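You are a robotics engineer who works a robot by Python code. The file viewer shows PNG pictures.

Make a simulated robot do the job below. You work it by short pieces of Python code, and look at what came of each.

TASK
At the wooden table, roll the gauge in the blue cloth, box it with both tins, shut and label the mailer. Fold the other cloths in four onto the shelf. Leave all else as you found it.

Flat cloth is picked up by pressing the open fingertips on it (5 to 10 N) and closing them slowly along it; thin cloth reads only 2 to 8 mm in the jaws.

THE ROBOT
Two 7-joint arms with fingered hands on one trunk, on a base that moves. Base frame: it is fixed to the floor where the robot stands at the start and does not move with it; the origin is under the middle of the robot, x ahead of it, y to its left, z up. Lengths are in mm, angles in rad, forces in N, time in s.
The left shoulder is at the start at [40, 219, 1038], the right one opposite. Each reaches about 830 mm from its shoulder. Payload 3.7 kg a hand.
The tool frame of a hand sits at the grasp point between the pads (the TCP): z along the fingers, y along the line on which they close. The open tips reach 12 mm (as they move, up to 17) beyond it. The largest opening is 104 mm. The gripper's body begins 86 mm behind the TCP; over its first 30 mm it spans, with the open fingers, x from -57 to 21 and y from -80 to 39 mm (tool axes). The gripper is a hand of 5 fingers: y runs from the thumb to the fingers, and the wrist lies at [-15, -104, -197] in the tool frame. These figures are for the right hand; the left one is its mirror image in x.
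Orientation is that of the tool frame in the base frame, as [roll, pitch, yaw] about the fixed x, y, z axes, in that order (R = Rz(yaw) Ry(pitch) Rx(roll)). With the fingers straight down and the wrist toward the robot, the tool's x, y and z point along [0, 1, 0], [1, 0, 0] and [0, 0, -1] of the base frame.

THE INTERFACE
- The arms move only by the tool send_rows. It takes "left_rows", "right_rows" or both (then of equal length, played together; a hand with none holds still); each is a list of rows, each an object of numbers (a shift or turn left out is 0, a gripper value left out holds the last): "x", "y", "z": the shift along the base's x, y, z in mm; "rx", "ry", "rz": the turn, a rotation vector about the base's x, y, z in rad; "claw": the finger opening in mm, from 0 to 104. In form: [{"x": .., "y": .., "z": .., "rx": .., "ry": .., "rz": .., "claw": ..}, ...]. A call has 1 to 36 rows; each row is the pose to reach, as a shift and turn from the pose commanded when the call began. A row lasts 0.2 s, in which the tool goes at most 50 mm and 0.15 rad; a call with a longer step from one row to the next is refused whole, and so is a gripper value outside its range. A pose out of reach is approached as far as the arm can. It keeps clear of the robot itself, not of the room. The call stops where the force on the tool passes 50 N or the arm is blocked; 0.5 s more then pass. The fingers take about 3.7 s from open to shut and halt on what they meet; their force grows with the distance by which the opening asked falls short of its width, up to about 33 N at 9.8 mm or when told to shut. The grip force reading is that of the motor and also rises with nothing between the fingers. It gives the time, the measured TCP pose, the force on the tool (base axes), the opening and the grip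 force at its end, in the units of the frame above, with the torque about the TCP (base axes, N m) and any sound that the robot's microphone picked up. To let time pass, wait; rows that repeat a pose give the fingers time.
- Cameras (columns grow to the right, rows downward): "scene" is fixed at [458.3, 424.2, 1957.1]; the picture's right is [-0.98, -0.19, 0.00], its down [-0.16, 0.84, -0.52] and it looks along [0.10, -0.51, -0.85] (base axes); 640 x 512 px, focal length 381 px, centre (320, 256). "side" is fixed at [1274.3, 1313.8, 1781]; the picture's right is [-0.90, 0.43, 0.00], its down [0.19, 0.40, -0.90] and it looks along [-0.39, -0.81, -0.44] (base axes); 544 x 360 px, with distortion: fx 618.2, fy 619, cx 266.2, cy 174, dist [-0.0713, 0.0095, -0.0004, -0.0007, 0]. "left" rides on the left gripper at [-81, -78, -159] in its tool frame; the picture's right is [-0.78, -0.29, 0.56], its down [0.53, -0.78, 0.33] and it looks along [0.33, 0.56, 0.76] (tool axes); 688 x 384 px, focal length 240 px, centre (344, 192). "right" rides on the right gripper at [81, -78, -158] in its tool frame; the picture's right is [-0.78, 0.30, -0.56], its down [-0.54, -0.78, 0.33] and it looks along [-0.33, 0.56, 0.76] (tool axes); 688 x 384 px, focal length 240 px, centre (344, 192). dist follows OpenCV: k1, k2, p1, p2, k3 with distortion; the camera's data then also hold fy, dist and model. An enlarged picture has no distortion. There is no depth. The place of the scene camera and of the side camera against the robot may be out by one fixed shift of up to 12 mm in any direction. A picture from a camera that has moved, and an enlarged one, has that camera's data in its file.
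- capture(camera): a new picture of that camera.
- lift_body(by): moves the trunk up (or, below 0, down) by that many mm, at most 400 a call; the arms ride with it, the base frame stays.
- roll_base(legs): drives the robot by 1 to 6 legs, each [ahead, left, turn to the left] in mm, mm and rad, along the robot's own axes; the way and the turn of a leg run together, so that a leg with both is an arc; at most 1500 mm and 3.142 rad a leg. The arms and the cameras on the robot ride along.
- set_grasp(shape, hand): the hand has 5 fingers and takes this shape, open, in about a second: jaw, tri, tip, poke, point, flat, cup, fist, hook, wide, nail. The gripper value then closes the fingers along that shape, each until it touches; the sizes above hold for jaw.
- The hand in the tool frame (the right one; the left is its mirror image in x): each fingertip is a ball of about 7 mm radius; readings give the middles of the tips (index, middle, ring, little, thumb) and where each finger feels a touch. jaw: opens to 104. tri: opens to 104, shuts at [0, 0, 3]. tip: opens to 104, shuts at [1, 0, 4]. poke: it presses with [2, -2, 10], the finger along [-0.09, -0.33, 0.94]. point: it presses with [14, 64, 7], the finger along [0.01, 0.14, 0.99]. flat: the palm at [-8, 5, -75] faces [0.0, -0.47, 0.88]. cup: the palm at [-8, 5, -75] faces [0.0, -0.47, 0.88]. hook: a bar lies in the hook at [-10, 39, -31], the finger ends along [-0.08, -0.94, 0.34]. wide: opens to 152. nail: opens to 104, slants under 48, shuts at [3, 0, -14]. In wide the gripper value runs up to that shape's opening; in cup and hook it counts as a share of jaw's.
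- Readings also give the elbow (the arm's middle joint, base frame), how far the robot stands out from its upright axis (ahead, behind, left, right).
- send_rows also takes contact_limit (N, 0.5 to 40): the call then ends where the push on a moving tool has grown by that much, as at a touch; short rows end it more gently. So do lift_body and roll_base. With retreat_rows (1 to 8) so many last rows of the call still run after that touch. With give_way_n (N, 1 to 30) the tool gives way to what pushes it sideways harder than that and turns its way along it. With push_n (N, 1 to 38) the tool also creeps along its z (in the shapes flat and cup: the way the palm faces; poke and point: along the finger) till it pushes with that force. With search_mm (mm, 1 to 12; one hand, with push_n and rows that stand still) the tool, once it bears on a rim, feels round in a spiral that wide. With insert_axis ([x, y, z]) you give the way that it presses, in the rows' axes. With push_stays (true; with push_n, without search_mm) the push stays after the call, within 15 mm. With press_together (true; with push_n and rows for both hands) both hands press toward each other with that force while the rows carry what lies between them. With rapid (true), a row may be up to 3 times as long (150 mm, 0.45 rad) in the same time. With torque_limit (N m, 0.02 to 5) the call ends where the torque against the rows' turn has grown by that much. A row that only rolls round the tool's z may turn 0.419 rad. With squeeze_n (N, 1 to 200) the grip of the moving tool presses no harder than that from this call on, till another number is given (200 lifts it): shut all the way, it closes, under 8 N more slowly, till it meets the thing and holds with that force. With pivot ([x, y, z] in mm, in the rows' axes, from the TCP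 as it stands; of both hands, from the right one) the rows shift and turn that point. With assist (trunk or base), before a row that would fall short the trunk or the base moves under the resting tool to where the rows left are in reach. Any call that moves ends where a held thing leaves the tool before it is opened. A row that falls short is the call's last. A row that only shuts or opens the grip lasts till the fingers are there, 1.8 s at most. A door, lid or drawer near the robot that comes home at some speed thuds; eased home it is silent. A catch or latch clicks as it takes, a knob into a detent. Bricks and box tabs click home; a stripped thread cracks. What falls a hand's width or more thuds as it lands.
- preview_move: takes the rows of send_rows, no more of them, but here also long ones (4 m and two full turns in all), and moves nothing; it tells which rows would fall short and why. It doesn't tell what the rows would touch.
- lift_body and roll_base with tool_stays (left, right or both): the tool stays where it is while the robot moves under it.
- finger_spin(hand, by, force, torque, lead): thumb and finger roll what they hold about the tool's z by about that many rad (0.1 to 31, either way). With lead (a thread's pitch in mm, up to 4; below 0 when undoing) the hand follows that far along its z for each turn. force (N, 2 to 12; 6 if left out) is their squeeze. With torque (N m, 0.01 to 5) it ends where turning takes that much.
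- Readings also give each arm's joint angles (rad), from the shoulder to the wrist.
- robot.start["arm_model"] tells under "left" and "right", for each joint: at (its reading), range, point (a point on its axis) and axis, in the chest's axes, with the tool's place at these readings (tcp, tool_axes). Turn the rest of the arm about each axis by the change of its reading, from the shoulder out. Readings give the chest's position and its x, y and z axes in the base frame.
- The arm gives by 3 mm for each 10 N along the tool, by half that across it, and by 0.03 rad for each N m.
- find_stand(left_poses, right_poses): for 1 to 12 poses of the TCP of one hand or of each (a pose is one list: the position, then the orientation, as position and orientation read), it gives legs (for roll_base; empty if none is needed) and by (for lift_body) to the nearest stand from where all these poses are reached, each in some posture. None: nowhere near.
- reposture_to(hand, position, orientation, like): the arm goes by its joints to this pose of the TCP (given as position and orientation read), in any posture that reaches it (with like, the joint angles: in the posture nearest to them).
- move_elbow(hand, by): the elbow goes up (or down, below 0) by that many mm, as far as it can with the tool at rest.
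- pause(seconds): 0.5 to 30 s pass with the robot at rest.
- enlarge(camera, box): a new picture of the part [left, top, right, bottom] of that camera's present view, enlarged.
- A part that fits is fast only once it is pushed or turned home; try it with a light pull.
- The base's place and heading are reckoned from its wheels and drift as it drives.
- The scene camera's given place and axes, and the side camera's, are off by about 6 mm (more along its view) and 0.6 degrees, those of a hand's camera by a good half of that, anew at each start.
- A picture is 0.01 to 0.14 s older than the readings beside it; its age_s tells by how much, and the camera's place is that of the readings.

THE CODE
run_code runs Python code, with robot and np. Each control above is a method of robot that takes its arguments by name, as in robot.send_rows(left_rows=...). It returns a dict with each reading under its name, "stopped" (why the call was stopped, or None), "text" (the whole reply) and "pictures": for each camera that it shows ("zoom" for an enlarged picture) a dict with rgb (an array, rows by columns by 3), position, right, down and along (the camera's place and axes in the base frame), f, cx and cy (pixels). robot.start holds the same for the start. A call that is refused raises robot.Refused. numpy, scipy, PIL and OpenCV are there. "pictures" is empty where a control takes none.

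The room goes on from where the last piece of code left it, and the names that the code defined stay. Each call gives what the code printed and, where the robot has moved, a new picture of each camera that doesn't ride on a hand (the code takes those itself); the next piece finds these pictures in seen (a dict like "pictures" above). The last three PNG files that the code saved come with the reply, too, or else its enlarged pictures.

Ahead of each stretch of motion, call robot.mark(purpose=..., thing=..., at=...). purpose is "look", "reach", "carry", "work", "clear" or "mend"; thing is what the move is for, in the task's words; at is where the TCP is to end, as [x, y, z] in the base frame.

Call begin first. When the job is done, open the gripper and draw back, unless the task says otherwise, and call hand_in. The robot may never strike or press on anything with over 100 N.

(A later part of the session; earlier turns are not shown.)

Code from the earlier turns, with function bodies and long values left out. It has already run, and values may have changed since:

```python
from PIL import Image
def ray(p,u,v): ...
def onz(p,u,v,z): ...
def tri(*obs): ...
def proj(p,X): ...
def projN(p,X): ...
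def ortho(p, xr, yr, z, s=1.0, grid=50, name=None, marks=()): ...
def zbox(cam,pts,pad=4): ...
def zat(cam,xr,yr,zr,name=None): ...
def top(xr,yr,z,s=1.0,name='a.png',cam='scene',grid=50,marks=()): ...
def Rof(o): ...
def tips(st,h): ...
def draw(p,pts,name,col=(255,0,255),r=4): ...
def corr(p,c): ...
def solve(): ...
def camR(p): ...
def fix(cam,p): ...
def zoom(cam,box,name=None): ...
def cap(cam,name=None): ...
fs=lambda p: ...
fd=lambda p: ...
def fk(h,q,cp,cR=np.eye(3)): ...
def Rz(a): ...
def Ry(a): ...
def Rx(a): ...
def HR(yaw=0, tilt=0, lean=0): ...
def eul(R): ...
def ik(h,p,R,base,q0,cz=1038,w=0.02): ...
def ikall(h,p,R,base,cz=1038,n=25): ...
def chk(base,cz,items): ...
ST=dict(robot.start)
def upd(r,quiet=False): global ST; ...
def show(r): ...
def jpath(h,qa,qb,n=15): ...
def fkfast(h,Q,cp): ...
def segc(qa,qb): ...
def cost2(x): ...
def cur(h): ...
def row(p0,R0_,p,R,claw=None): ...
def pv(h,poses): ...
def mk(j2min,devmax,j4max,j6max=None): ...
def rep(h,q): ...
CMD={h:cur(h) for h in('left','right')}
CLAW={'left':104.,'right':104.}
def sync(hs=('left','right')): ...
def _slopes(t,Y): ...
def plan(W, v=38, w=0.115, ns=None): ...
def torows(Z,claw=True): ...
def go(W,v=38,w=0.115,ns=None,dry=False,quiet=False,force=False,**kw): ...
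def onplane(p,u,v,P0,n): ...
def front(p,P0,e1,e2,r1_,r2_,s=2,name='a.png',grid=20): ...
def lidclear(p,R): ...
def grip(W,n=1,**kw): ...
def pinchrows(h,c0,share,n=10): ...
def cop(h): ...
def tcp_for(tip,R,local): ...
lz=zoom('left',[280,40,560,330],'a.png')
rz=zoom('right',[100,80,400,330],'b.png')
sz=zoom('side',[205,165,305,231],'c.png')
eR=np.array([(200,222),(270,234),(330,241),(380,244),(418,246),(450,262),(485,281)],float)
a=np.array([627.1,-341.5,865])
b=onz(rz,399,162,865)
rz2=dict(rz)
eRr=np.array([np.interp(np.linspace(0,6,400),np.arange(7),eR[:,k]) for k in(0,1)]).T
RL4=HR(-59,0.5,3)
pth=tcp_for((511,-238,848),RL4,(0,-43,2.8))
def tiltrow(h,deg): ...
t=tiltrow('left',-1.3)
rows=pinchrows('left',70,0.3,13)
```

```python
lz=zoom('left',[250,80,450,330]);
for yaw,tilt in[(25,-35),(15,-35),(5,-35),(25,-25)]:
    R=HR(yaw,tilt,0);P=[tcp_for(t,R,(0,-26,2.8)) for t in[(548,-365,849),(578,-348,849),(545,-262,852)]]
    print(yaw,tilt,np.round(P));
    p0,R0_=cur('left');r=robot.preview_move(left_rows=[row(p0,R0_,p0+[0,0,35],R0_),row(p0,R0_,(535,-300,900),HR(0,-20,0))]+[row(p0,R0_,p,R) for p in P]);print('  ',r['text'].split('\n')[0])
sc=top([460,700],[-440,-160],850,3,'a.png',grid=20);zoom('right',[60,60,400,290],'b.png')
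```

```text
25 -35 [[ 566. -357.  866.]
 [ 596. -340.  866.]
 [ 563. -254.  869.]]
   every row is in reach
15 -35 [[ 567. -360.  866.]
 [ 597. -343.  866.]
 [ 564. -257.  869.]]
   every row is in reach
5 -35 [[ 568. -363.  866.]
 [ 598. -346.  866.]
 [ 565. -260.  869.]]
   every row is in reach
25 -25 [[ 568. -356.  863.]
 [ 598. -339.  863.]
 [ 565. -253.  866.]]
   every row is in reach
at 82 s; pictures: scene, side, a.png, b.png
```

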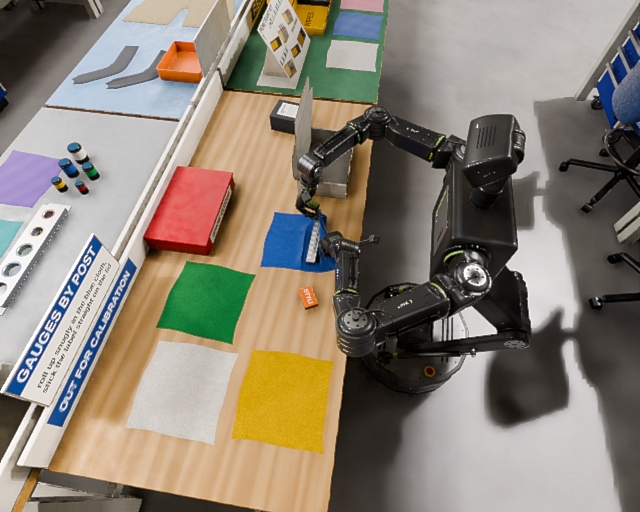

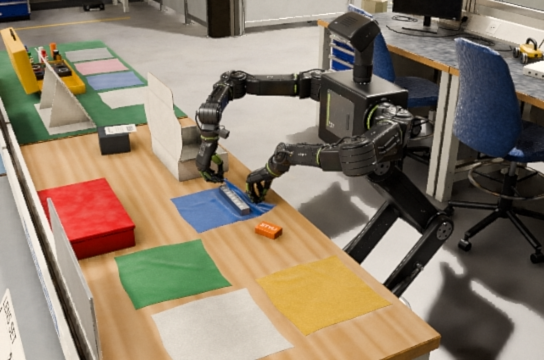

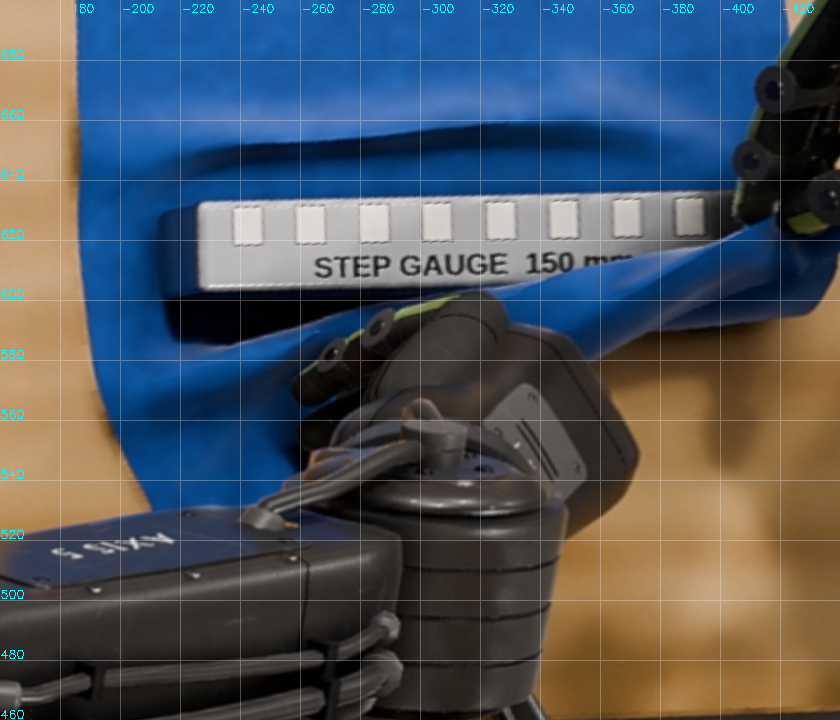

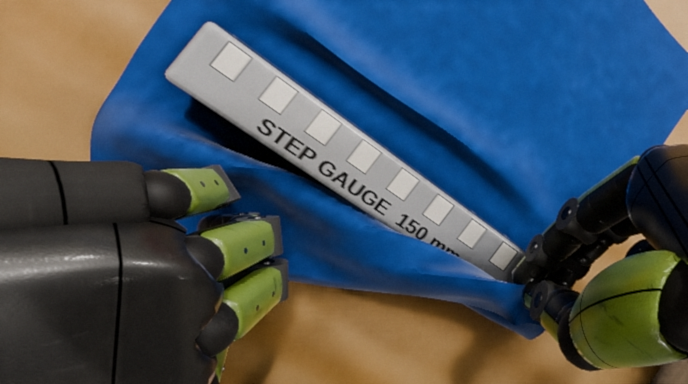

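```python
RS=HR(22,-35,0);TH=(0,-29,2.8)
p0,R0_=CMD['left'];pe=tcp_for((548,-366,850),RS,TH)
robot.mark(purpose='mend',thing='blue cloth',at=list(pe))
go({'left':[(p0+[-4,0,30],HR(-52,-2,3),16),((525,-315,900),HR(-10,-22,0),34),(pe+[-10,0,14],HR(18,-33,0),44),(pe,RS,44)]},ns=[3,4,4,2])
print(tips(ST,'left').round(1))
lz=zoom('left',[260,100,480,340],'a.png');rz=zoom('right',[100,80,400,330],'b.png');sz=zoom('side',[205,165,305,231],'c.png')
```

```text
t 85.7 stopped: None base [139.5, -308.6, -0.004] chest [142.2, -308.0, 1111.8]
  left [566.9, -358.3, 867.7] [2.533, -0.002, 1.956] F [-0.4, -0.4, 2.2] w 43.1 0.0 q [ 1.7  -0.3  -2.13  1.81  0.84 -2.02  2.55] elb [476.9, -200.0, 1139.0]
  right [621.6, -399.1, 888.9] [-2.54, -0.006, 1.655] F [-0.6, 0.5, -0.1] w 1.7 33.4 q [ 1.6   0.45 -1.61  1.46  1.56 -1.52  0.92] elb [473.0, -648.0, 1119.1]
  | left_touch: [-, -, -, -, [-4.0, -32.2, 12.0]]
  | left joints allow a turn about the tool's z of: [2.094, -0.349]
[[ 592.7 -354.   880.9]
 [ 587.4 -338.3  881.3]
 [ 578.9 -323.2  884.3]
 [ 568.2 -312.5  895.5]
 [ 545.9 -366.5  848.1]]
at 86 s; pictures: scene, side, a.png, b.png, c.png
```

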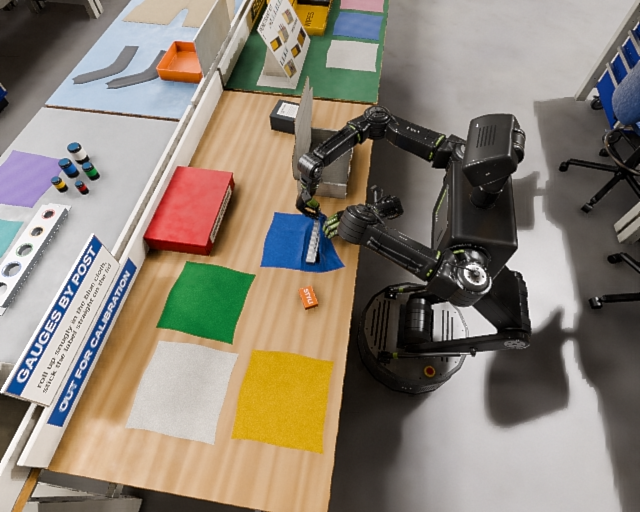

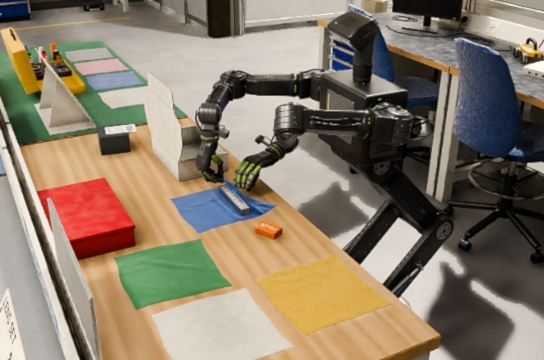

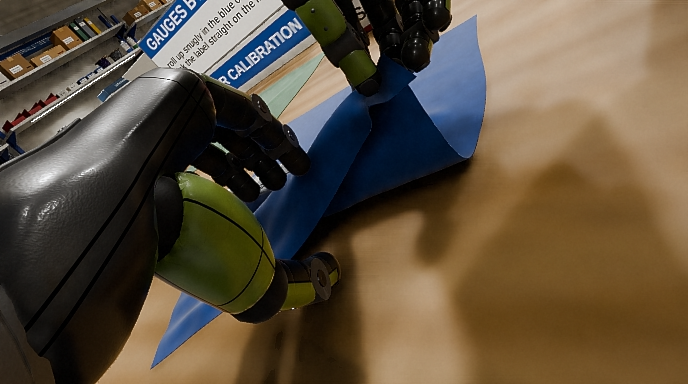

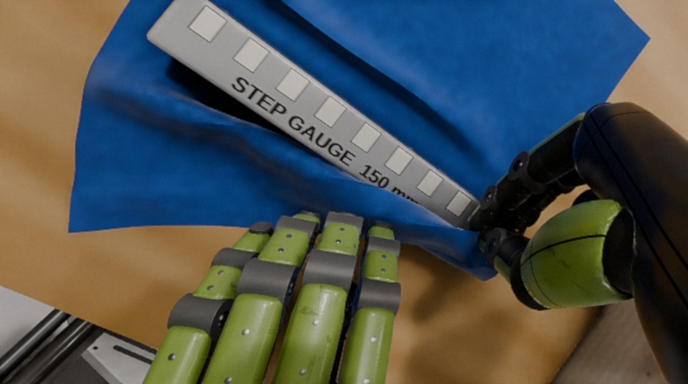

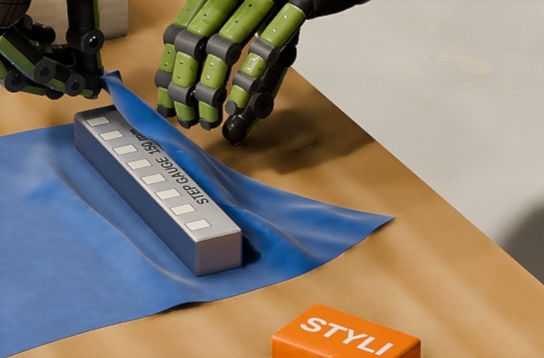

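```python
robot.mark(purpose='mend',thing='blue cloth',at=[585,-290,872])
go({'left':[(tcp_for((579,-362,850.5),RS,TH),RS,None),(tcp_for((579,-335,851),RS,TH),RS,None),(tcp_for((568,-300,854),RS,TH),RS,None)]},v=9)
lz=zoom('left',[240,100,460,370],'a.png');rz=zoom('right',[60,60,400,330],'b.png');sz=zoom('side',[205,165,305,231],'c.png')
```

```text
t 89.4 stopped: None base [139.5, -308.6, -0.004] chest [142.9, -307.9, 1112.9]
  left [588.3, -290.8, 871.0] [2.534, -0.003, 1.955] F [0.4, -0.1, -0.2] w 43.4 0.1 q [ 1.7  -0.08 -2.16  1.99  0.71 -2.02  2.52] elb [493.9, -130.9, 1142.9]
  right [622.0, -399.1, 888.8] [-2.538, -0.006, 1.656] F [-0.6, 0.4, 0.1] w 0.8 32.7 q [ 1.59  0.45 -1.61  1.46  1.56 -1.52  0.92] elb [472.0, -648.0, 1118.9]
  | left joints allow a turn about the tool's z of: [1.92, -0.524]
at 90 s; pictures: scene, side, a.png, b.png, c.png
```

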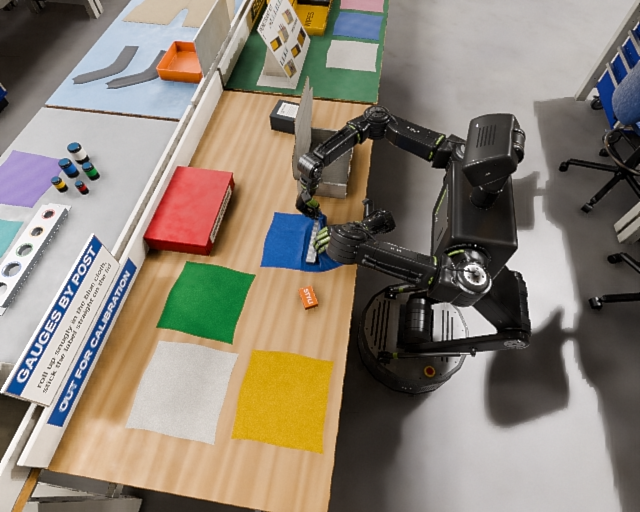

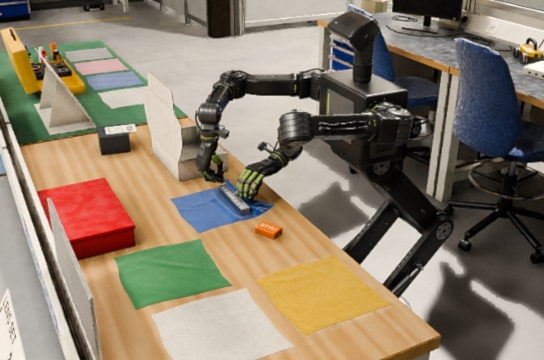

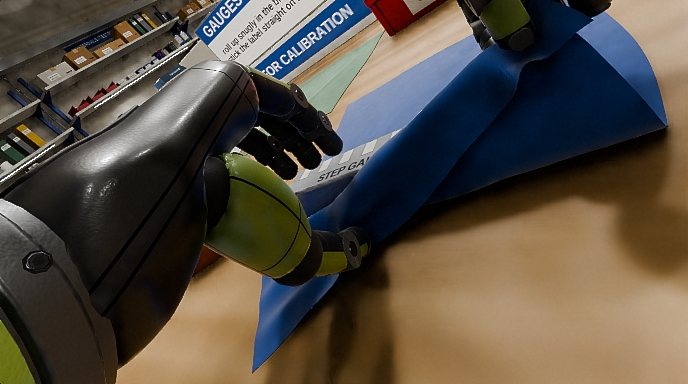

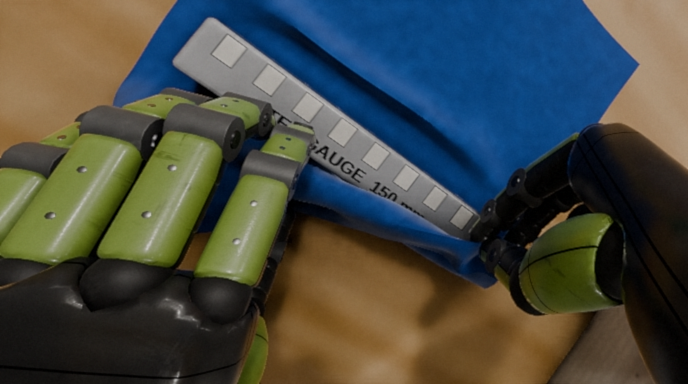

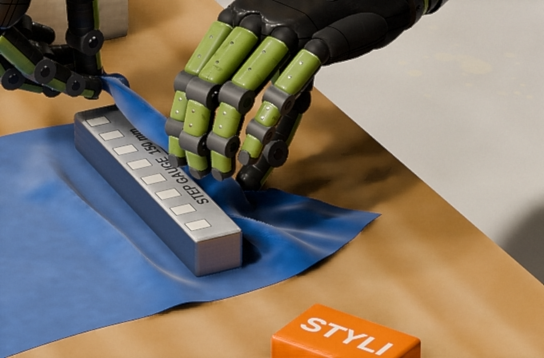

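```python
RS2=HR(2,-32,0);TH=(0,-32,2.8)
robot.mark(purpose='mend',thing='blue cloth',at=[550,-403,893])
go({'left':[(tcp_for((530,-315,860),HR(14,-34,0),TH),HR(14,-34,0),47),(tcp_for((492,-330,854),RS2,TH),RS2,50)],'right':[((590,-401,902),HR(5,30,-5),None),((552,-404,895),HR(5,24,-10),None)]},v=12)
lz=zoom('left',[240,60,520,370],'a.png');rz=zoom('right',[60,60,400,330],'b.png');sz=zoom('side',[205,165,305,231],'c.png')
```

```text
t 92.4 stopped: None base [139.5, -308.6, -0.004] chest [142.2, -308.1, 1110.8]
  left [517.4, -328.1, 871.1] [2.588, -0.001, 1.608] F [0.3, -0.1, -0.2] w 49.0 0.0 q [ 1.7  -0.1  -2.15  2.25  0.54 -2.01  2.48] elb [493.9, -137.1, 1139.1]
  right [551.1, -404.4, 893.6] [-2.722, -0.168, 1.585] F [0.3, 0.9, -0.6] w 0.8 33.2 q [ 1.57  0.74 -1.56  2.    1.4  -1.35  1.28] elb [424.9, -727.1, 1109.9]
  | left joints allow a turn about the tool's z of: [3.491, -0.349]
  | right joints allow a turn about the tool's z of: [2.443, -3.491]
at 93 s; pictures: scene, side, a.png, b.png, c.png
```

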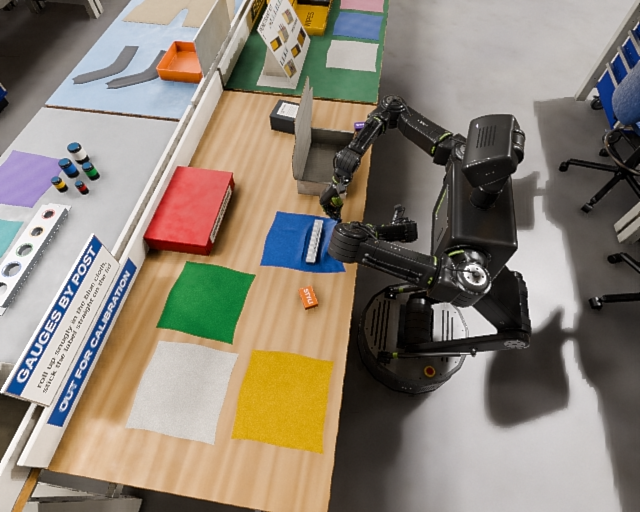

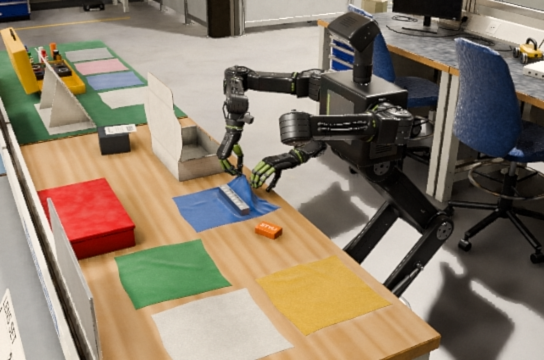

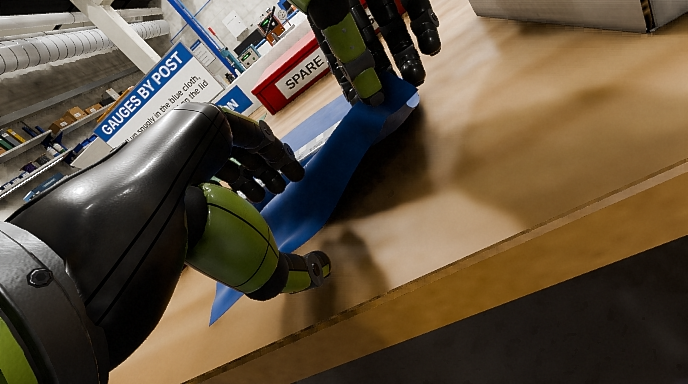

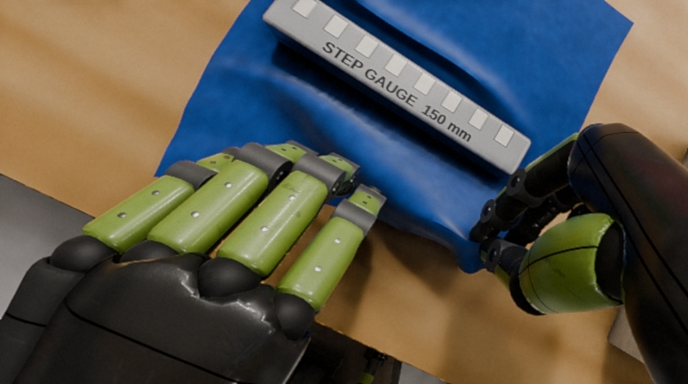

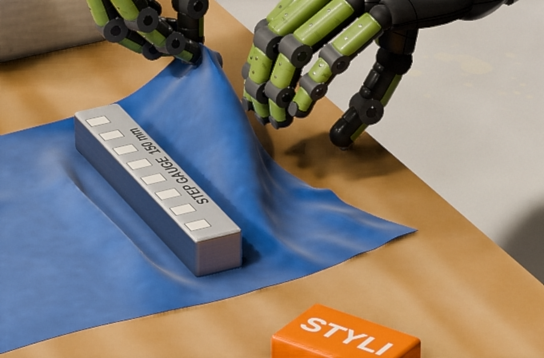

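```python
print(onz(lz,330,217,841),onz(lz,290,250,841),onz(lz,209,327,842))
scx=top([460,700],[-440,-160],855,3,'a.png',grid=20)
eR=np.array([(330,205),(378,222),(410,233),(440,243),(456,255),(465,272)],float)
a=np.array([626.5,-341.5,865]);b=onz(rz,450,100,865);print(b)
rz2=dict(rz);rz2['position']=rz['position']+(a-b)
eRr=np.array([np.interp(np.linspace(0,5,400),np.arange(6),eR[:,k]) for k in(0,1)]).T
for uv in[(330,217),(343,192),(355,170),(368,147),(383,128)]:
    print(uv,min((tri((lz,*uv),(rz2,*e)) for e in eRr),key=lambda t:t[1][0]))
```

```text
[ 540.51 -333.2   841.  ] [ 528.53 -295.33  841.  ] [ 492.25 -221.33  842.  ]
[ 620.73 -335.93  865.  ]
(330, 217) (array([ 534.99, -335.92,  844.87]), [0.0, 0.0])
(343, 192) (array([ 539.29, -354.54,  854.82]), [0.1, 0.1])
(355, 170) (array([ 543.03, -370.43,  862.78]), [0.0, 0.0])
(368, 147) (array([ 546.21, -386.35,  870.73]), [0.0, 0.0])
(383, 128) (array([ 541.48, -401.67,  878.77]), [0.0, 0.0])
at 93 s; pictures: a.png
```

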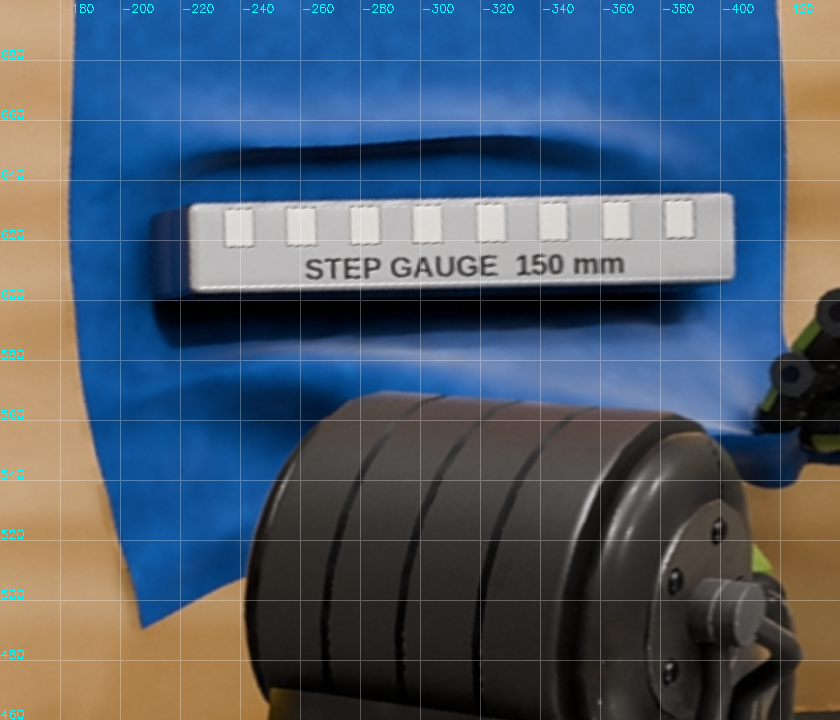

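```python
RS3=HR(8,-36,10)
T=lambda p,R=RS3:tcp_for(p,R,TH)
robot.mark(purpose='mend',thing='blue cloth',at=list(T((560,-310,864))))
go({'left':[(T((515,-362,851)),RS3,None),(T((566,-364,851)),RS3,None),(T((568,-342,859)),RS3,None),(T((562,-310,865)),RS3,None)]},v=10)
lz=zoom('left',[240,60,520,370],'a.png');rz=zoom('right',[60,60,400,330],'b.png');sz=zoom('side',[205,165,305,231],'c.png')
```

```text
t 96.3 stopped: None base [139.5, -308.6, -0.004] chest [142.4, -307.4, 1112.1]
  left [585.4, -304.4, 883.4] [2.512, 0.139, 1.605] F [0.5, -0.4, -0.2] w 49.3 0.1 q [ 1.6   0.18 -2.12  2.21  0.19 -1.88  2.33] elb [495.9, -47.1, 1113.1]
  right [550.9, -404.1, 893.4] [-2.722, -0.168, 1.585] F [0.1, 0.4, -0.2] w 0.8 33.4 q [ 1.56  0.75 -1.56  2.01  1.4  -1.35  1.28] elb [425.1, -728.1, 1111.0]
  | left joints allow a turn about the tool's z of: [4.189, -0.524]
at 97 s; pictures: scene, side, a.png, b.png, c.png
```

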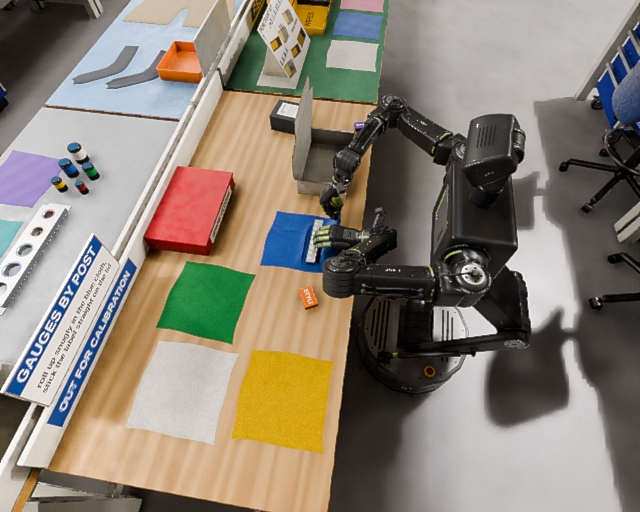

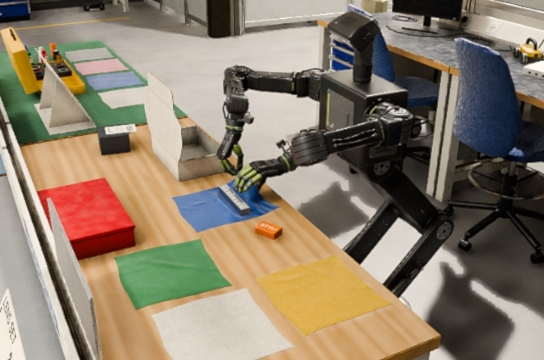

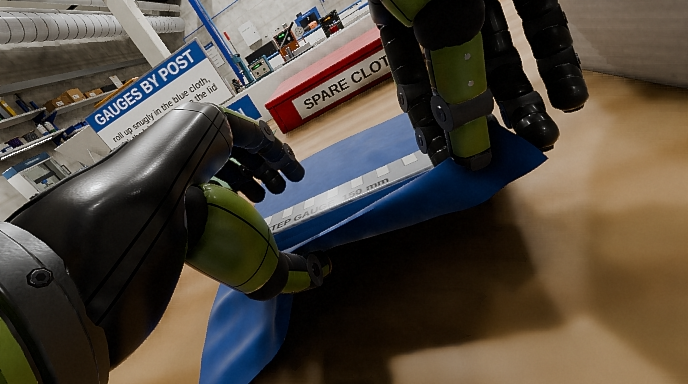

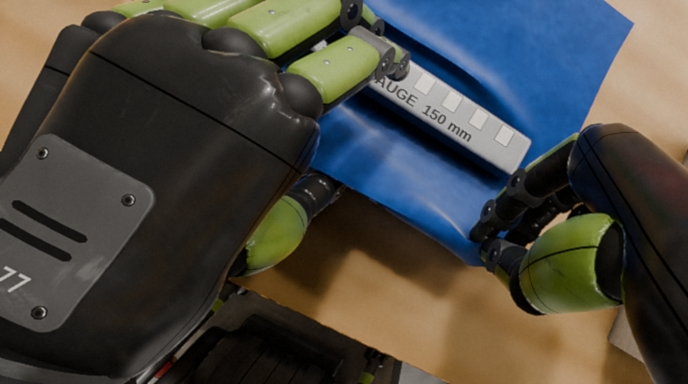

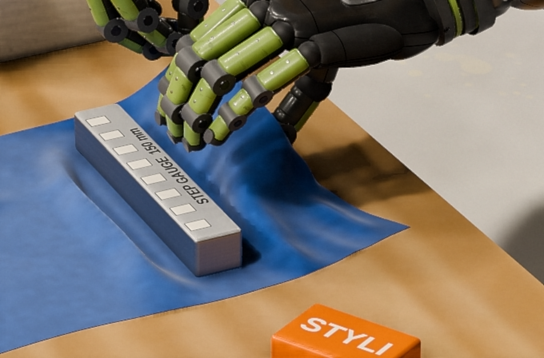

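```python
go({'left':[(T((556,-285,866)),RS3,None),(T((549,-262,866)),RS3,None)]},v=9)
lz=zoom('left',[220,100,480,384],'a.png');rz=zoom('right',[60,60,400,330],'b.png');sz=zoom('side',[205,165,305,231],'c.png')
```

```text
t 98.3 stopped: None base [139.5, -308.6, -0.004] chest [142.1, -307.1, 1113.5]
  left [572.4, -256.8, 884.7] [2.512, 0.139, 1.605] F [0.4, -0.3, -0.4] w 49.3 0.1 q [ 1.58  0.35 -2.16  2.35  0.07 -1.89  2.29] elb [485.1, 4.0, 1106.0]
  right [550.8, -403.9, 893.4] [-2.722, -0.168, 1.585] F [0.0, 0.3, -0.4] w 0.8 33.4 q [ 1.56  0.74 -1.56  2.    1.4  -1.35  1.28] elb [424.8, -727.9, 1112.0]
  | left joints allow a turn about the tool's z of: [1.92, -0.175]
at 99 s; pictures: scene, side, a.png, b.png, c.png
```

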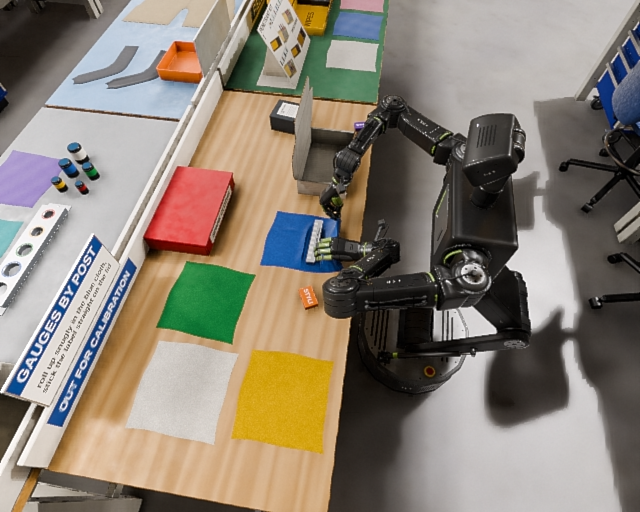

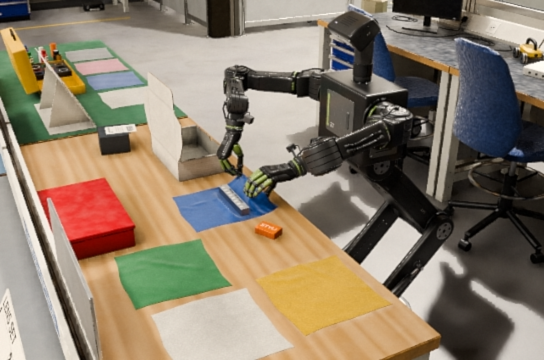

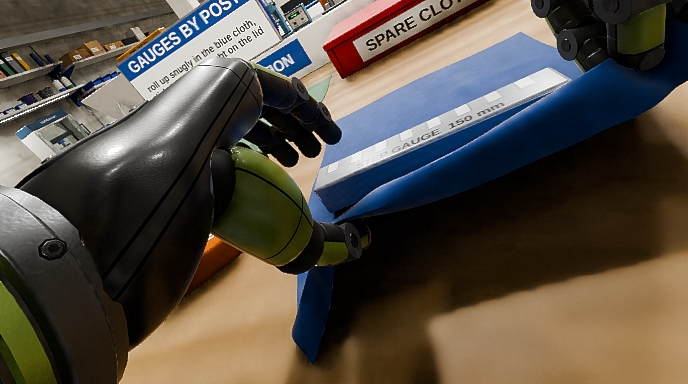

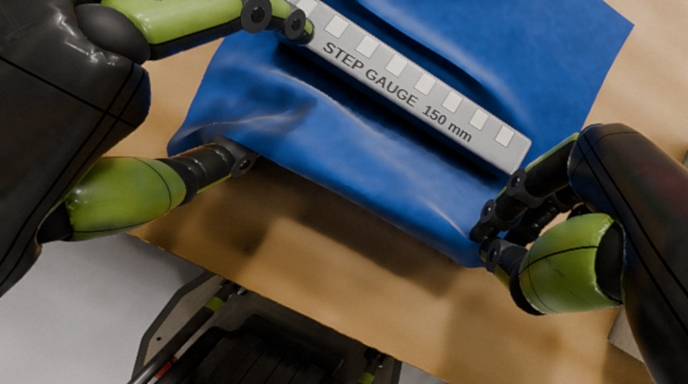

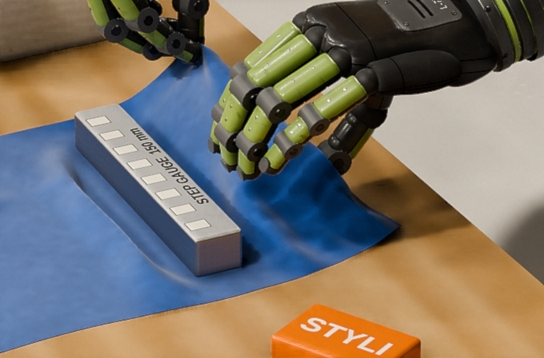

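```python
pa=T((548,-245,868));pb=tcp_for((553,-244,872),RS3,(0,-8,2.8))
robot.mark(purpose='mend',thing='blue cloth',at=list(pb))
go({'left':[(pa,RS3,50),(pb,RS3,3),(pb,RS3,0)]},v=9,ns=[2,7,1])
print(ST['left_fingertips'])
lz=zoom('left',[220,100,480,384],'a.png');rz=zoom('right',[60,60,400,330],'b.png');sz=zoom('side',[205,165,305,231],'c.png')
```

```text
t 102.1 stopped: None base [139.5, -308.6, -0.004] chest [142.2, -307.3, 1109.7]
  left [557.6, -241.9, 876.1] [2.512, 0.139, 1.605] F [0.3, -1.8, 0.3] w 0.0 33.1 q [ 1.57  0.37 -2.22  2.4   0.02 -1.93  2.32] elb [482.9, 11.0, 1099.9]
  right [550.9, -403.9, 893.6] [-2.722, -0.168, 1.585] F [0.1, 1.2, -0.5] w 0.8 32.9 q [ 1.57  0.74 -1.56  2.    1.41 -1.35  1.28] elb [425.3, -728.1, 1109.9]
  | left joints allow a turn about the tool's z of: [1.92, -0.349]
[[-7.3, 5.0, 4.0], [12.0, 2.8, 2.6], [27.6, -1.2, 0.7], [42.1, 1.3, -11.9], [1.4, -0.6, 0.5]]
at 102 s; pictures: scene, side, a.png, b.png, c.png
```

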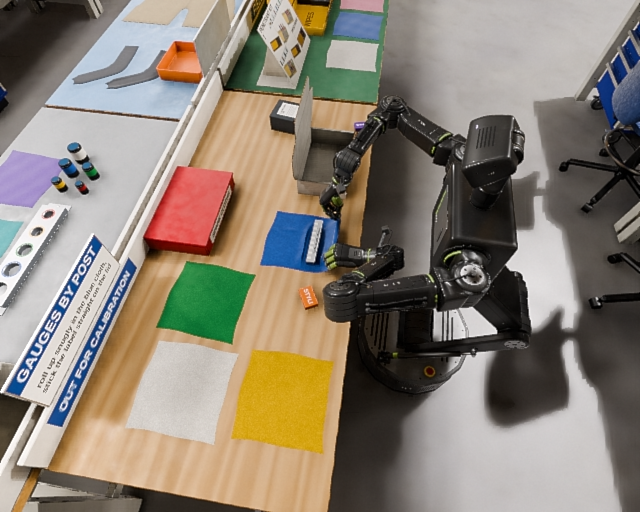

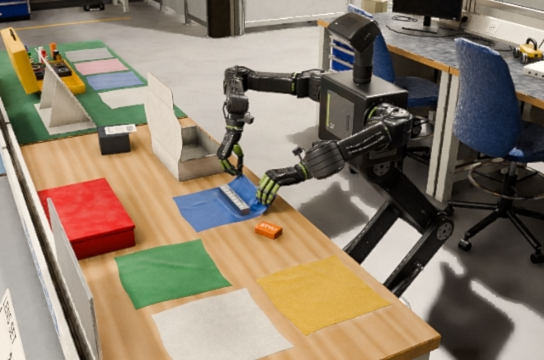

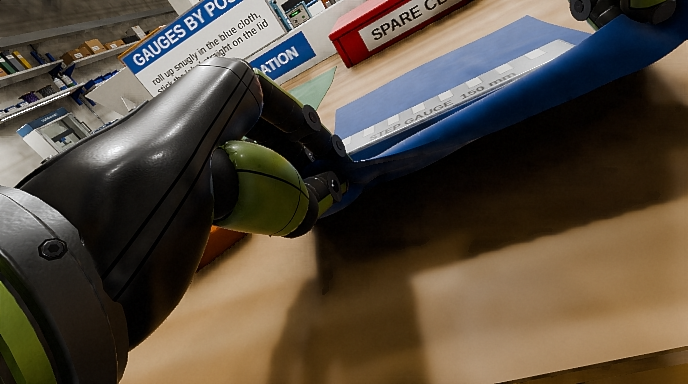

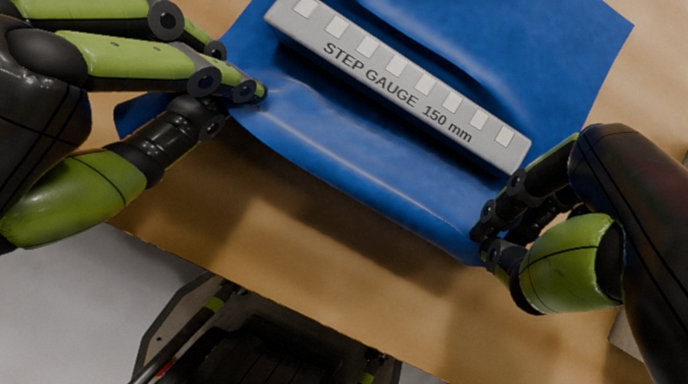

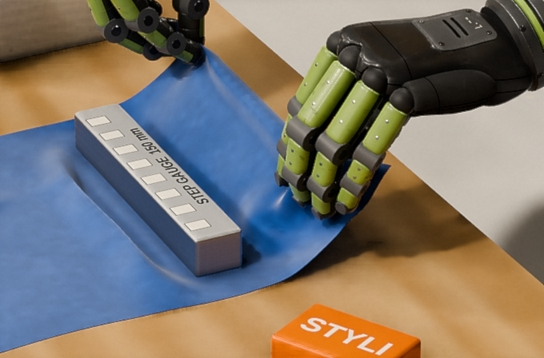

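```python
robot.mark(purpose='work',thing='blue cloth',at=[655,-246,868])
go({'left':[((578,-246,903),HR(2,-12,14),None),((615,-246,905),HR(-2,14,16),None),((645,-246,886),HR(-3,30,16),None),((656,-246,870),HR(-3,36,16),None)],
    'right':[((578,-403,907),HR(5,25,-8),None),((615,-402,905),HR(5,27,-5),None),((645,-402,886),HR(5,28,-3),None),((655,-402,868),HR(5,29,-3),None)]},v=12,w=0.1)
lz=cap('left','a.png');rz=cap('right','b.png');sz=zoom('side',[190,165,290,231],'c.png')
```

```text
t 106.1 stopped: None base [139.5, -308.6, -0.004] chest [143.4, -307.0, 1111.4]
  left [655.9, -244.4, 867.7] [-2.487, 0.224, 1.687] F [0.6, -0.3, 1.6] w 0.0 18.8 q [ 1.7   0.42 -1.89  1.3   1.9  -1.17  0.91] elb [477.0, 24.1, 1142.0]
  right [654.2, -400.9, 866.6] [-2.647, -0.051, 1.632] F [-0.4, 0.5, 0.4] w 0.8 33.2 q [ 1.54  0.48 -1.6   1.44  1.46 -1.4   0.91] elb [469.8, -655.0, 1102.8]
  | left joints allow a turn about the tool's z of: [1.571, -1.396]
  | right joints allow a turn about the tool's z of: [1.571, -1.745]
at 106 s; pictures: scene, side, a.png, b.png, c.png
```

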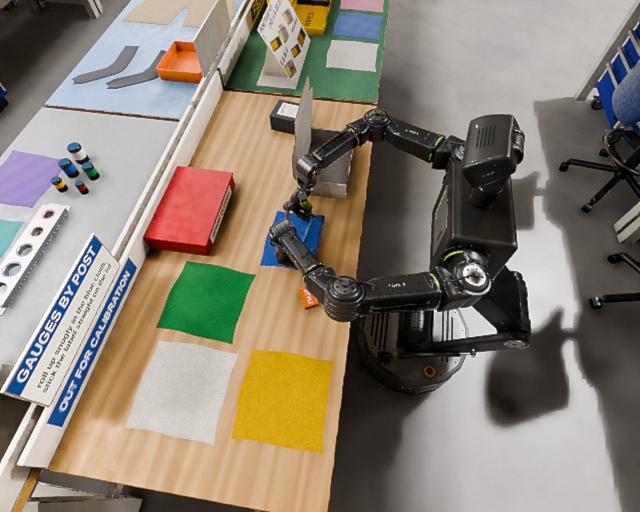

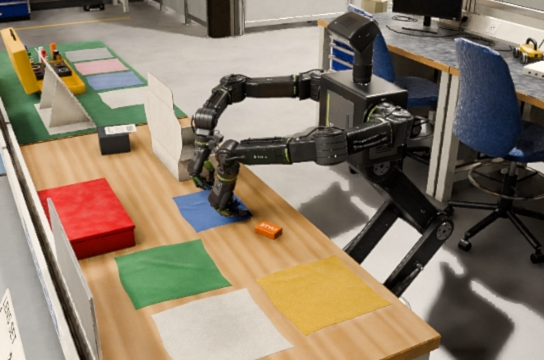

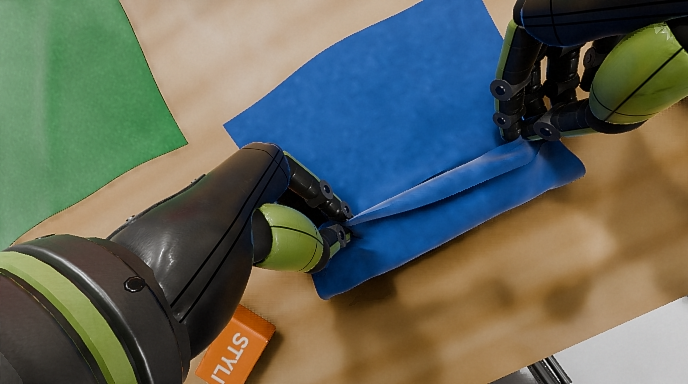

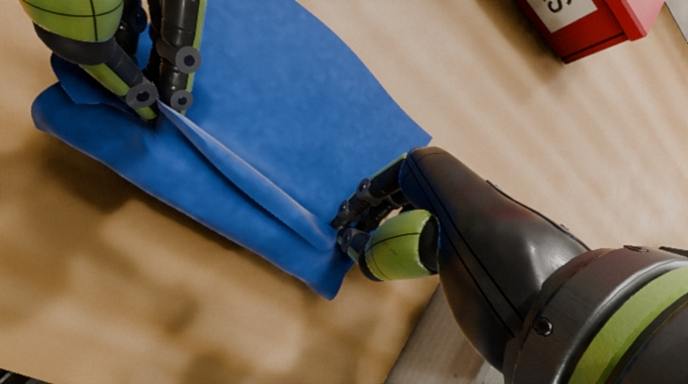

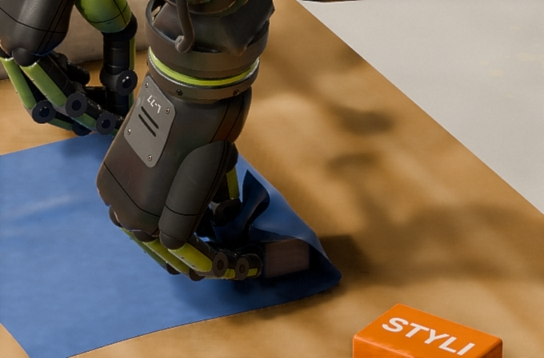

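```python
RLa=HR(-3,36,16);RRa=HR(5,29,-3)
robot.mark(purpose='clear',thing='blue cloth',at=[715,-246,900])
go({'left':[((664,-244,869),RLa,0),((676,-243,870),RLa,16),((705,-240,870),HR(-3,28,12),24),((715,-240,905),HR(-3,15,8),40)],
    'right':[((663,-402,865),RRa,0),((675,-402,864),RRa,16),((703,-400,864),HR(5,20,-2),24),((700,-395,910),HR(5,5,0),30)]},v=[5,6,10,20],ns=[2,4,3,3])
lz=cap('left','a.png');rz=cap('right','b.png');sz=zoom('side',[190,165,290,231],'c.png')
```

```text
t 110.0 stopped: None base [139.5, -308.6, -0.004] chest [143.4, -306.9, 1111.3]
  left [713.9, -239.2, 902.6] [-2.87, 0.135, 1.554] F [0.1, -0.2, -0.1] w 38.1 0.0 q [ 1.83  0.41 -1.96  1.39  1.61 -1.01  1.01] elb [471.9, 20.2, 1179.0]
  right [698.1, -394.6, 908.7] [-3.06, -0.009, 1.659] F [0.0, 0.1, -0.3] w 29.1 0.1 q [ 1.62  0.54 -1.63  1.65  1.12 -1.25  1.12] elb [461.0, -672.1, 1126.2]
  | left joints allow a turn about the tool's z of: [1.571, -1.396]
  | right joints allow a turn about the tool's z of: [1.92, -2.094]
at 110 s; pictures: scene, side, a.png, b.png, c.png
```

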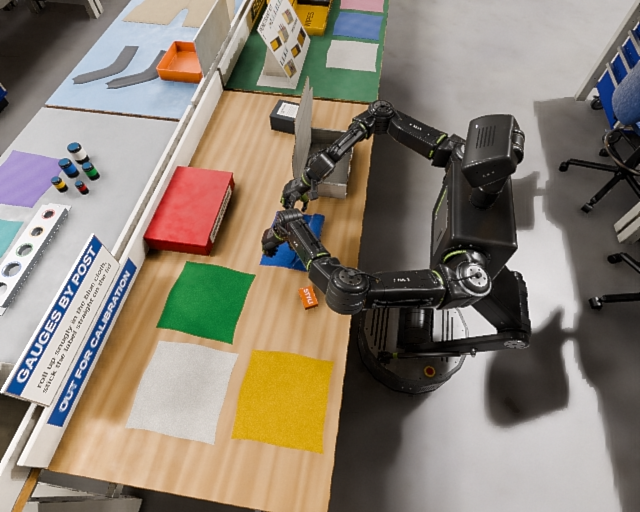

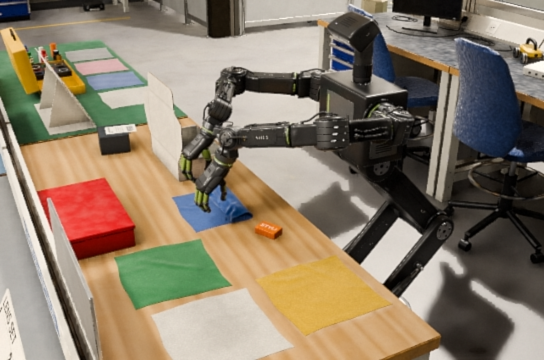

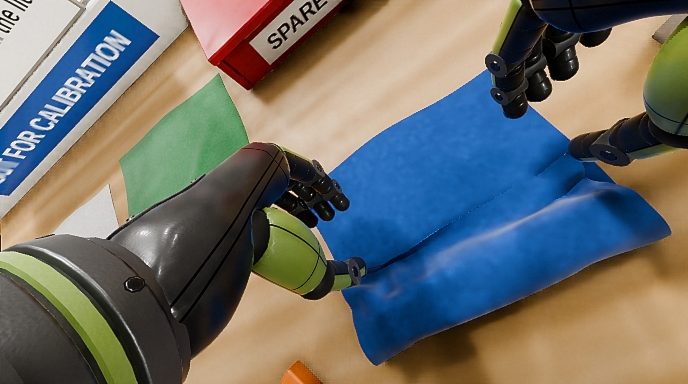

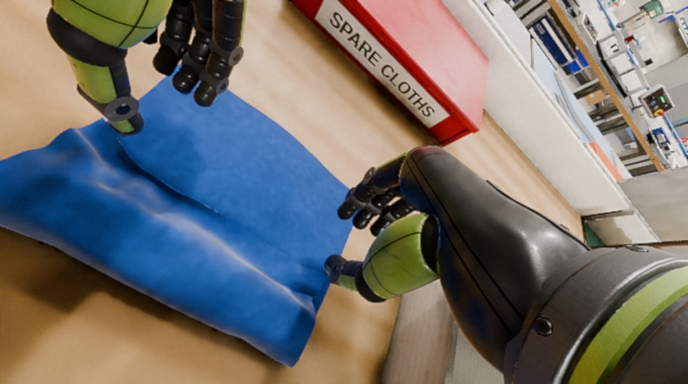

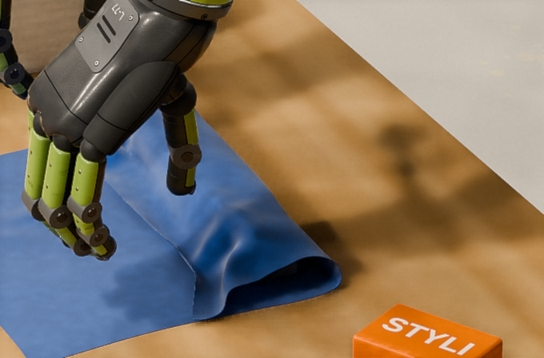

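```python
robot.mark(purpose='reach',thing='gauge in the blue cloth',at=[620,-320,905])
go({'left':[((680,-265,915),HR(-1,5,4),52),((619,-320,905),HR(1,-12,0),64)],'right':[((655,-470,965),HR(8,-4,0),None),((615,-575,985),HR(10,-10,0),None)]},ns=[4,4])
lz=cap('left','a.png');top([520,840],[-460,-150],850,2.5,'b.png',grid=20);sz=zoom('side',[190,165,290,231],'c.png')
```

```text
t 112.2 stopped: None base [139.5, -308.5, -0.004] chest [142.1, -308.2, 1111.2]
  left [618.1, -319.8, 902.2] [2.936, 0.002, 1.59] F [0.4, -0.3, -0.4] w 63.6 0.0 q [ 1.91  0.2  -2.03  1.99  0.87 -1.35  2.02] elb [481.0, -43.9, 1206.9]
  right [613.8, -574.5, 984.0] [2.96, -0.003, 1.749] F [0.2, 0.1, 0.0] w 29.1 0.0 q [ 1.73  1.3  -1.57  2.19  1.11 -1.06  0.84] elb [280.2, -827.1, 1127.9]
  | left joints allow a turn about the tool's z of: [1.222, -1.571]
  | right joints allow a turn about the tool's z of: [2.269, -3.665]
at 112 s; pictures: scene, side, a.png, b.png, c.png
```

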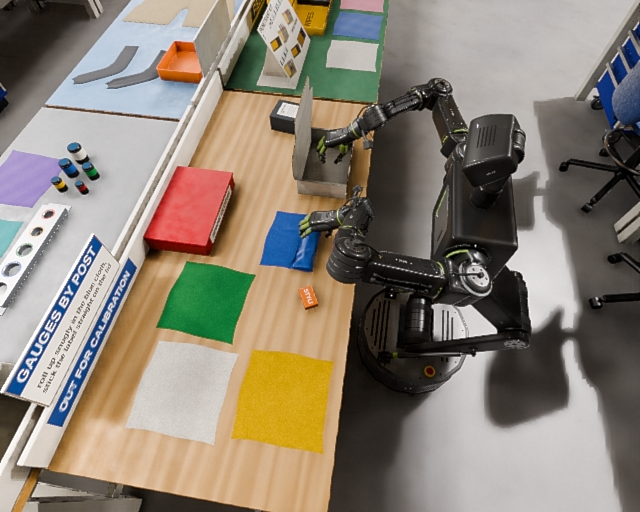

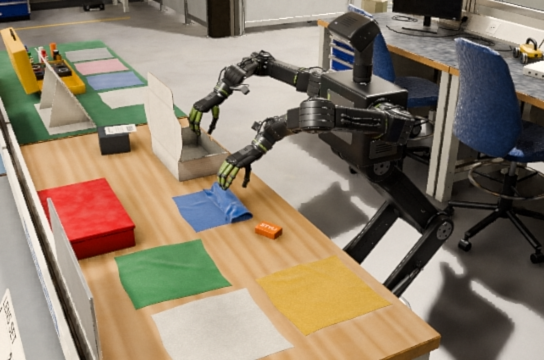

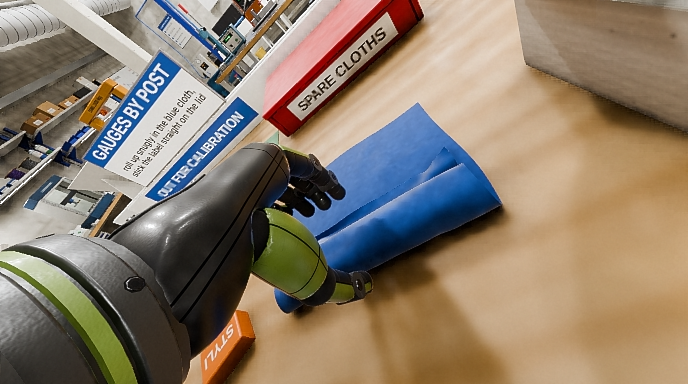

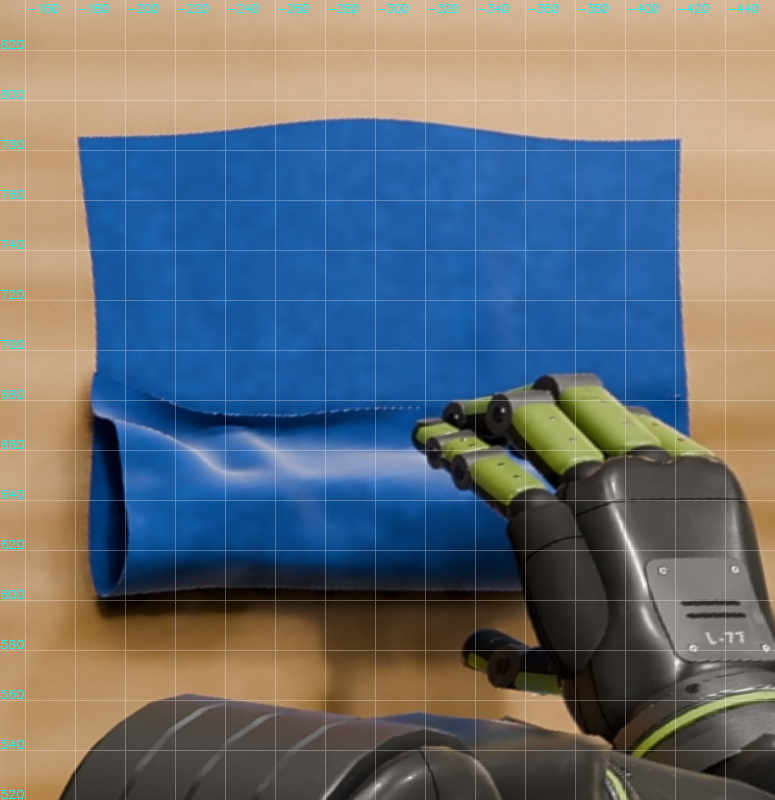

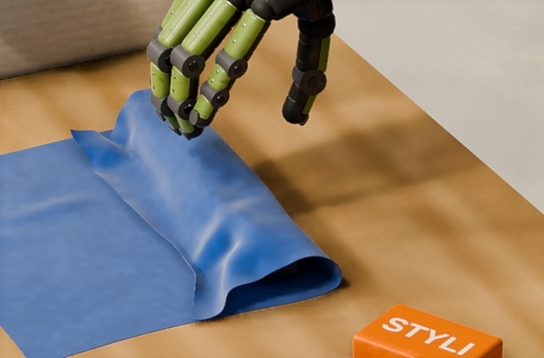

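```python
s2=zoom('side',[215,198,260,228]);im=s2['rgb'].astype(float)/255;Image.fromarray((im**0.55*255).astype(np.uint8)).save('a.png')
front(s2,(0,-223,840),(-1,0,0),(0,0,1),(-700,-580),(-15,50),6,'b.png',10)
l2=zoom('left',[310,130,520,290],'c.png')
```

```text
at 112 s; pictures: a.png, b.png, c.png
```

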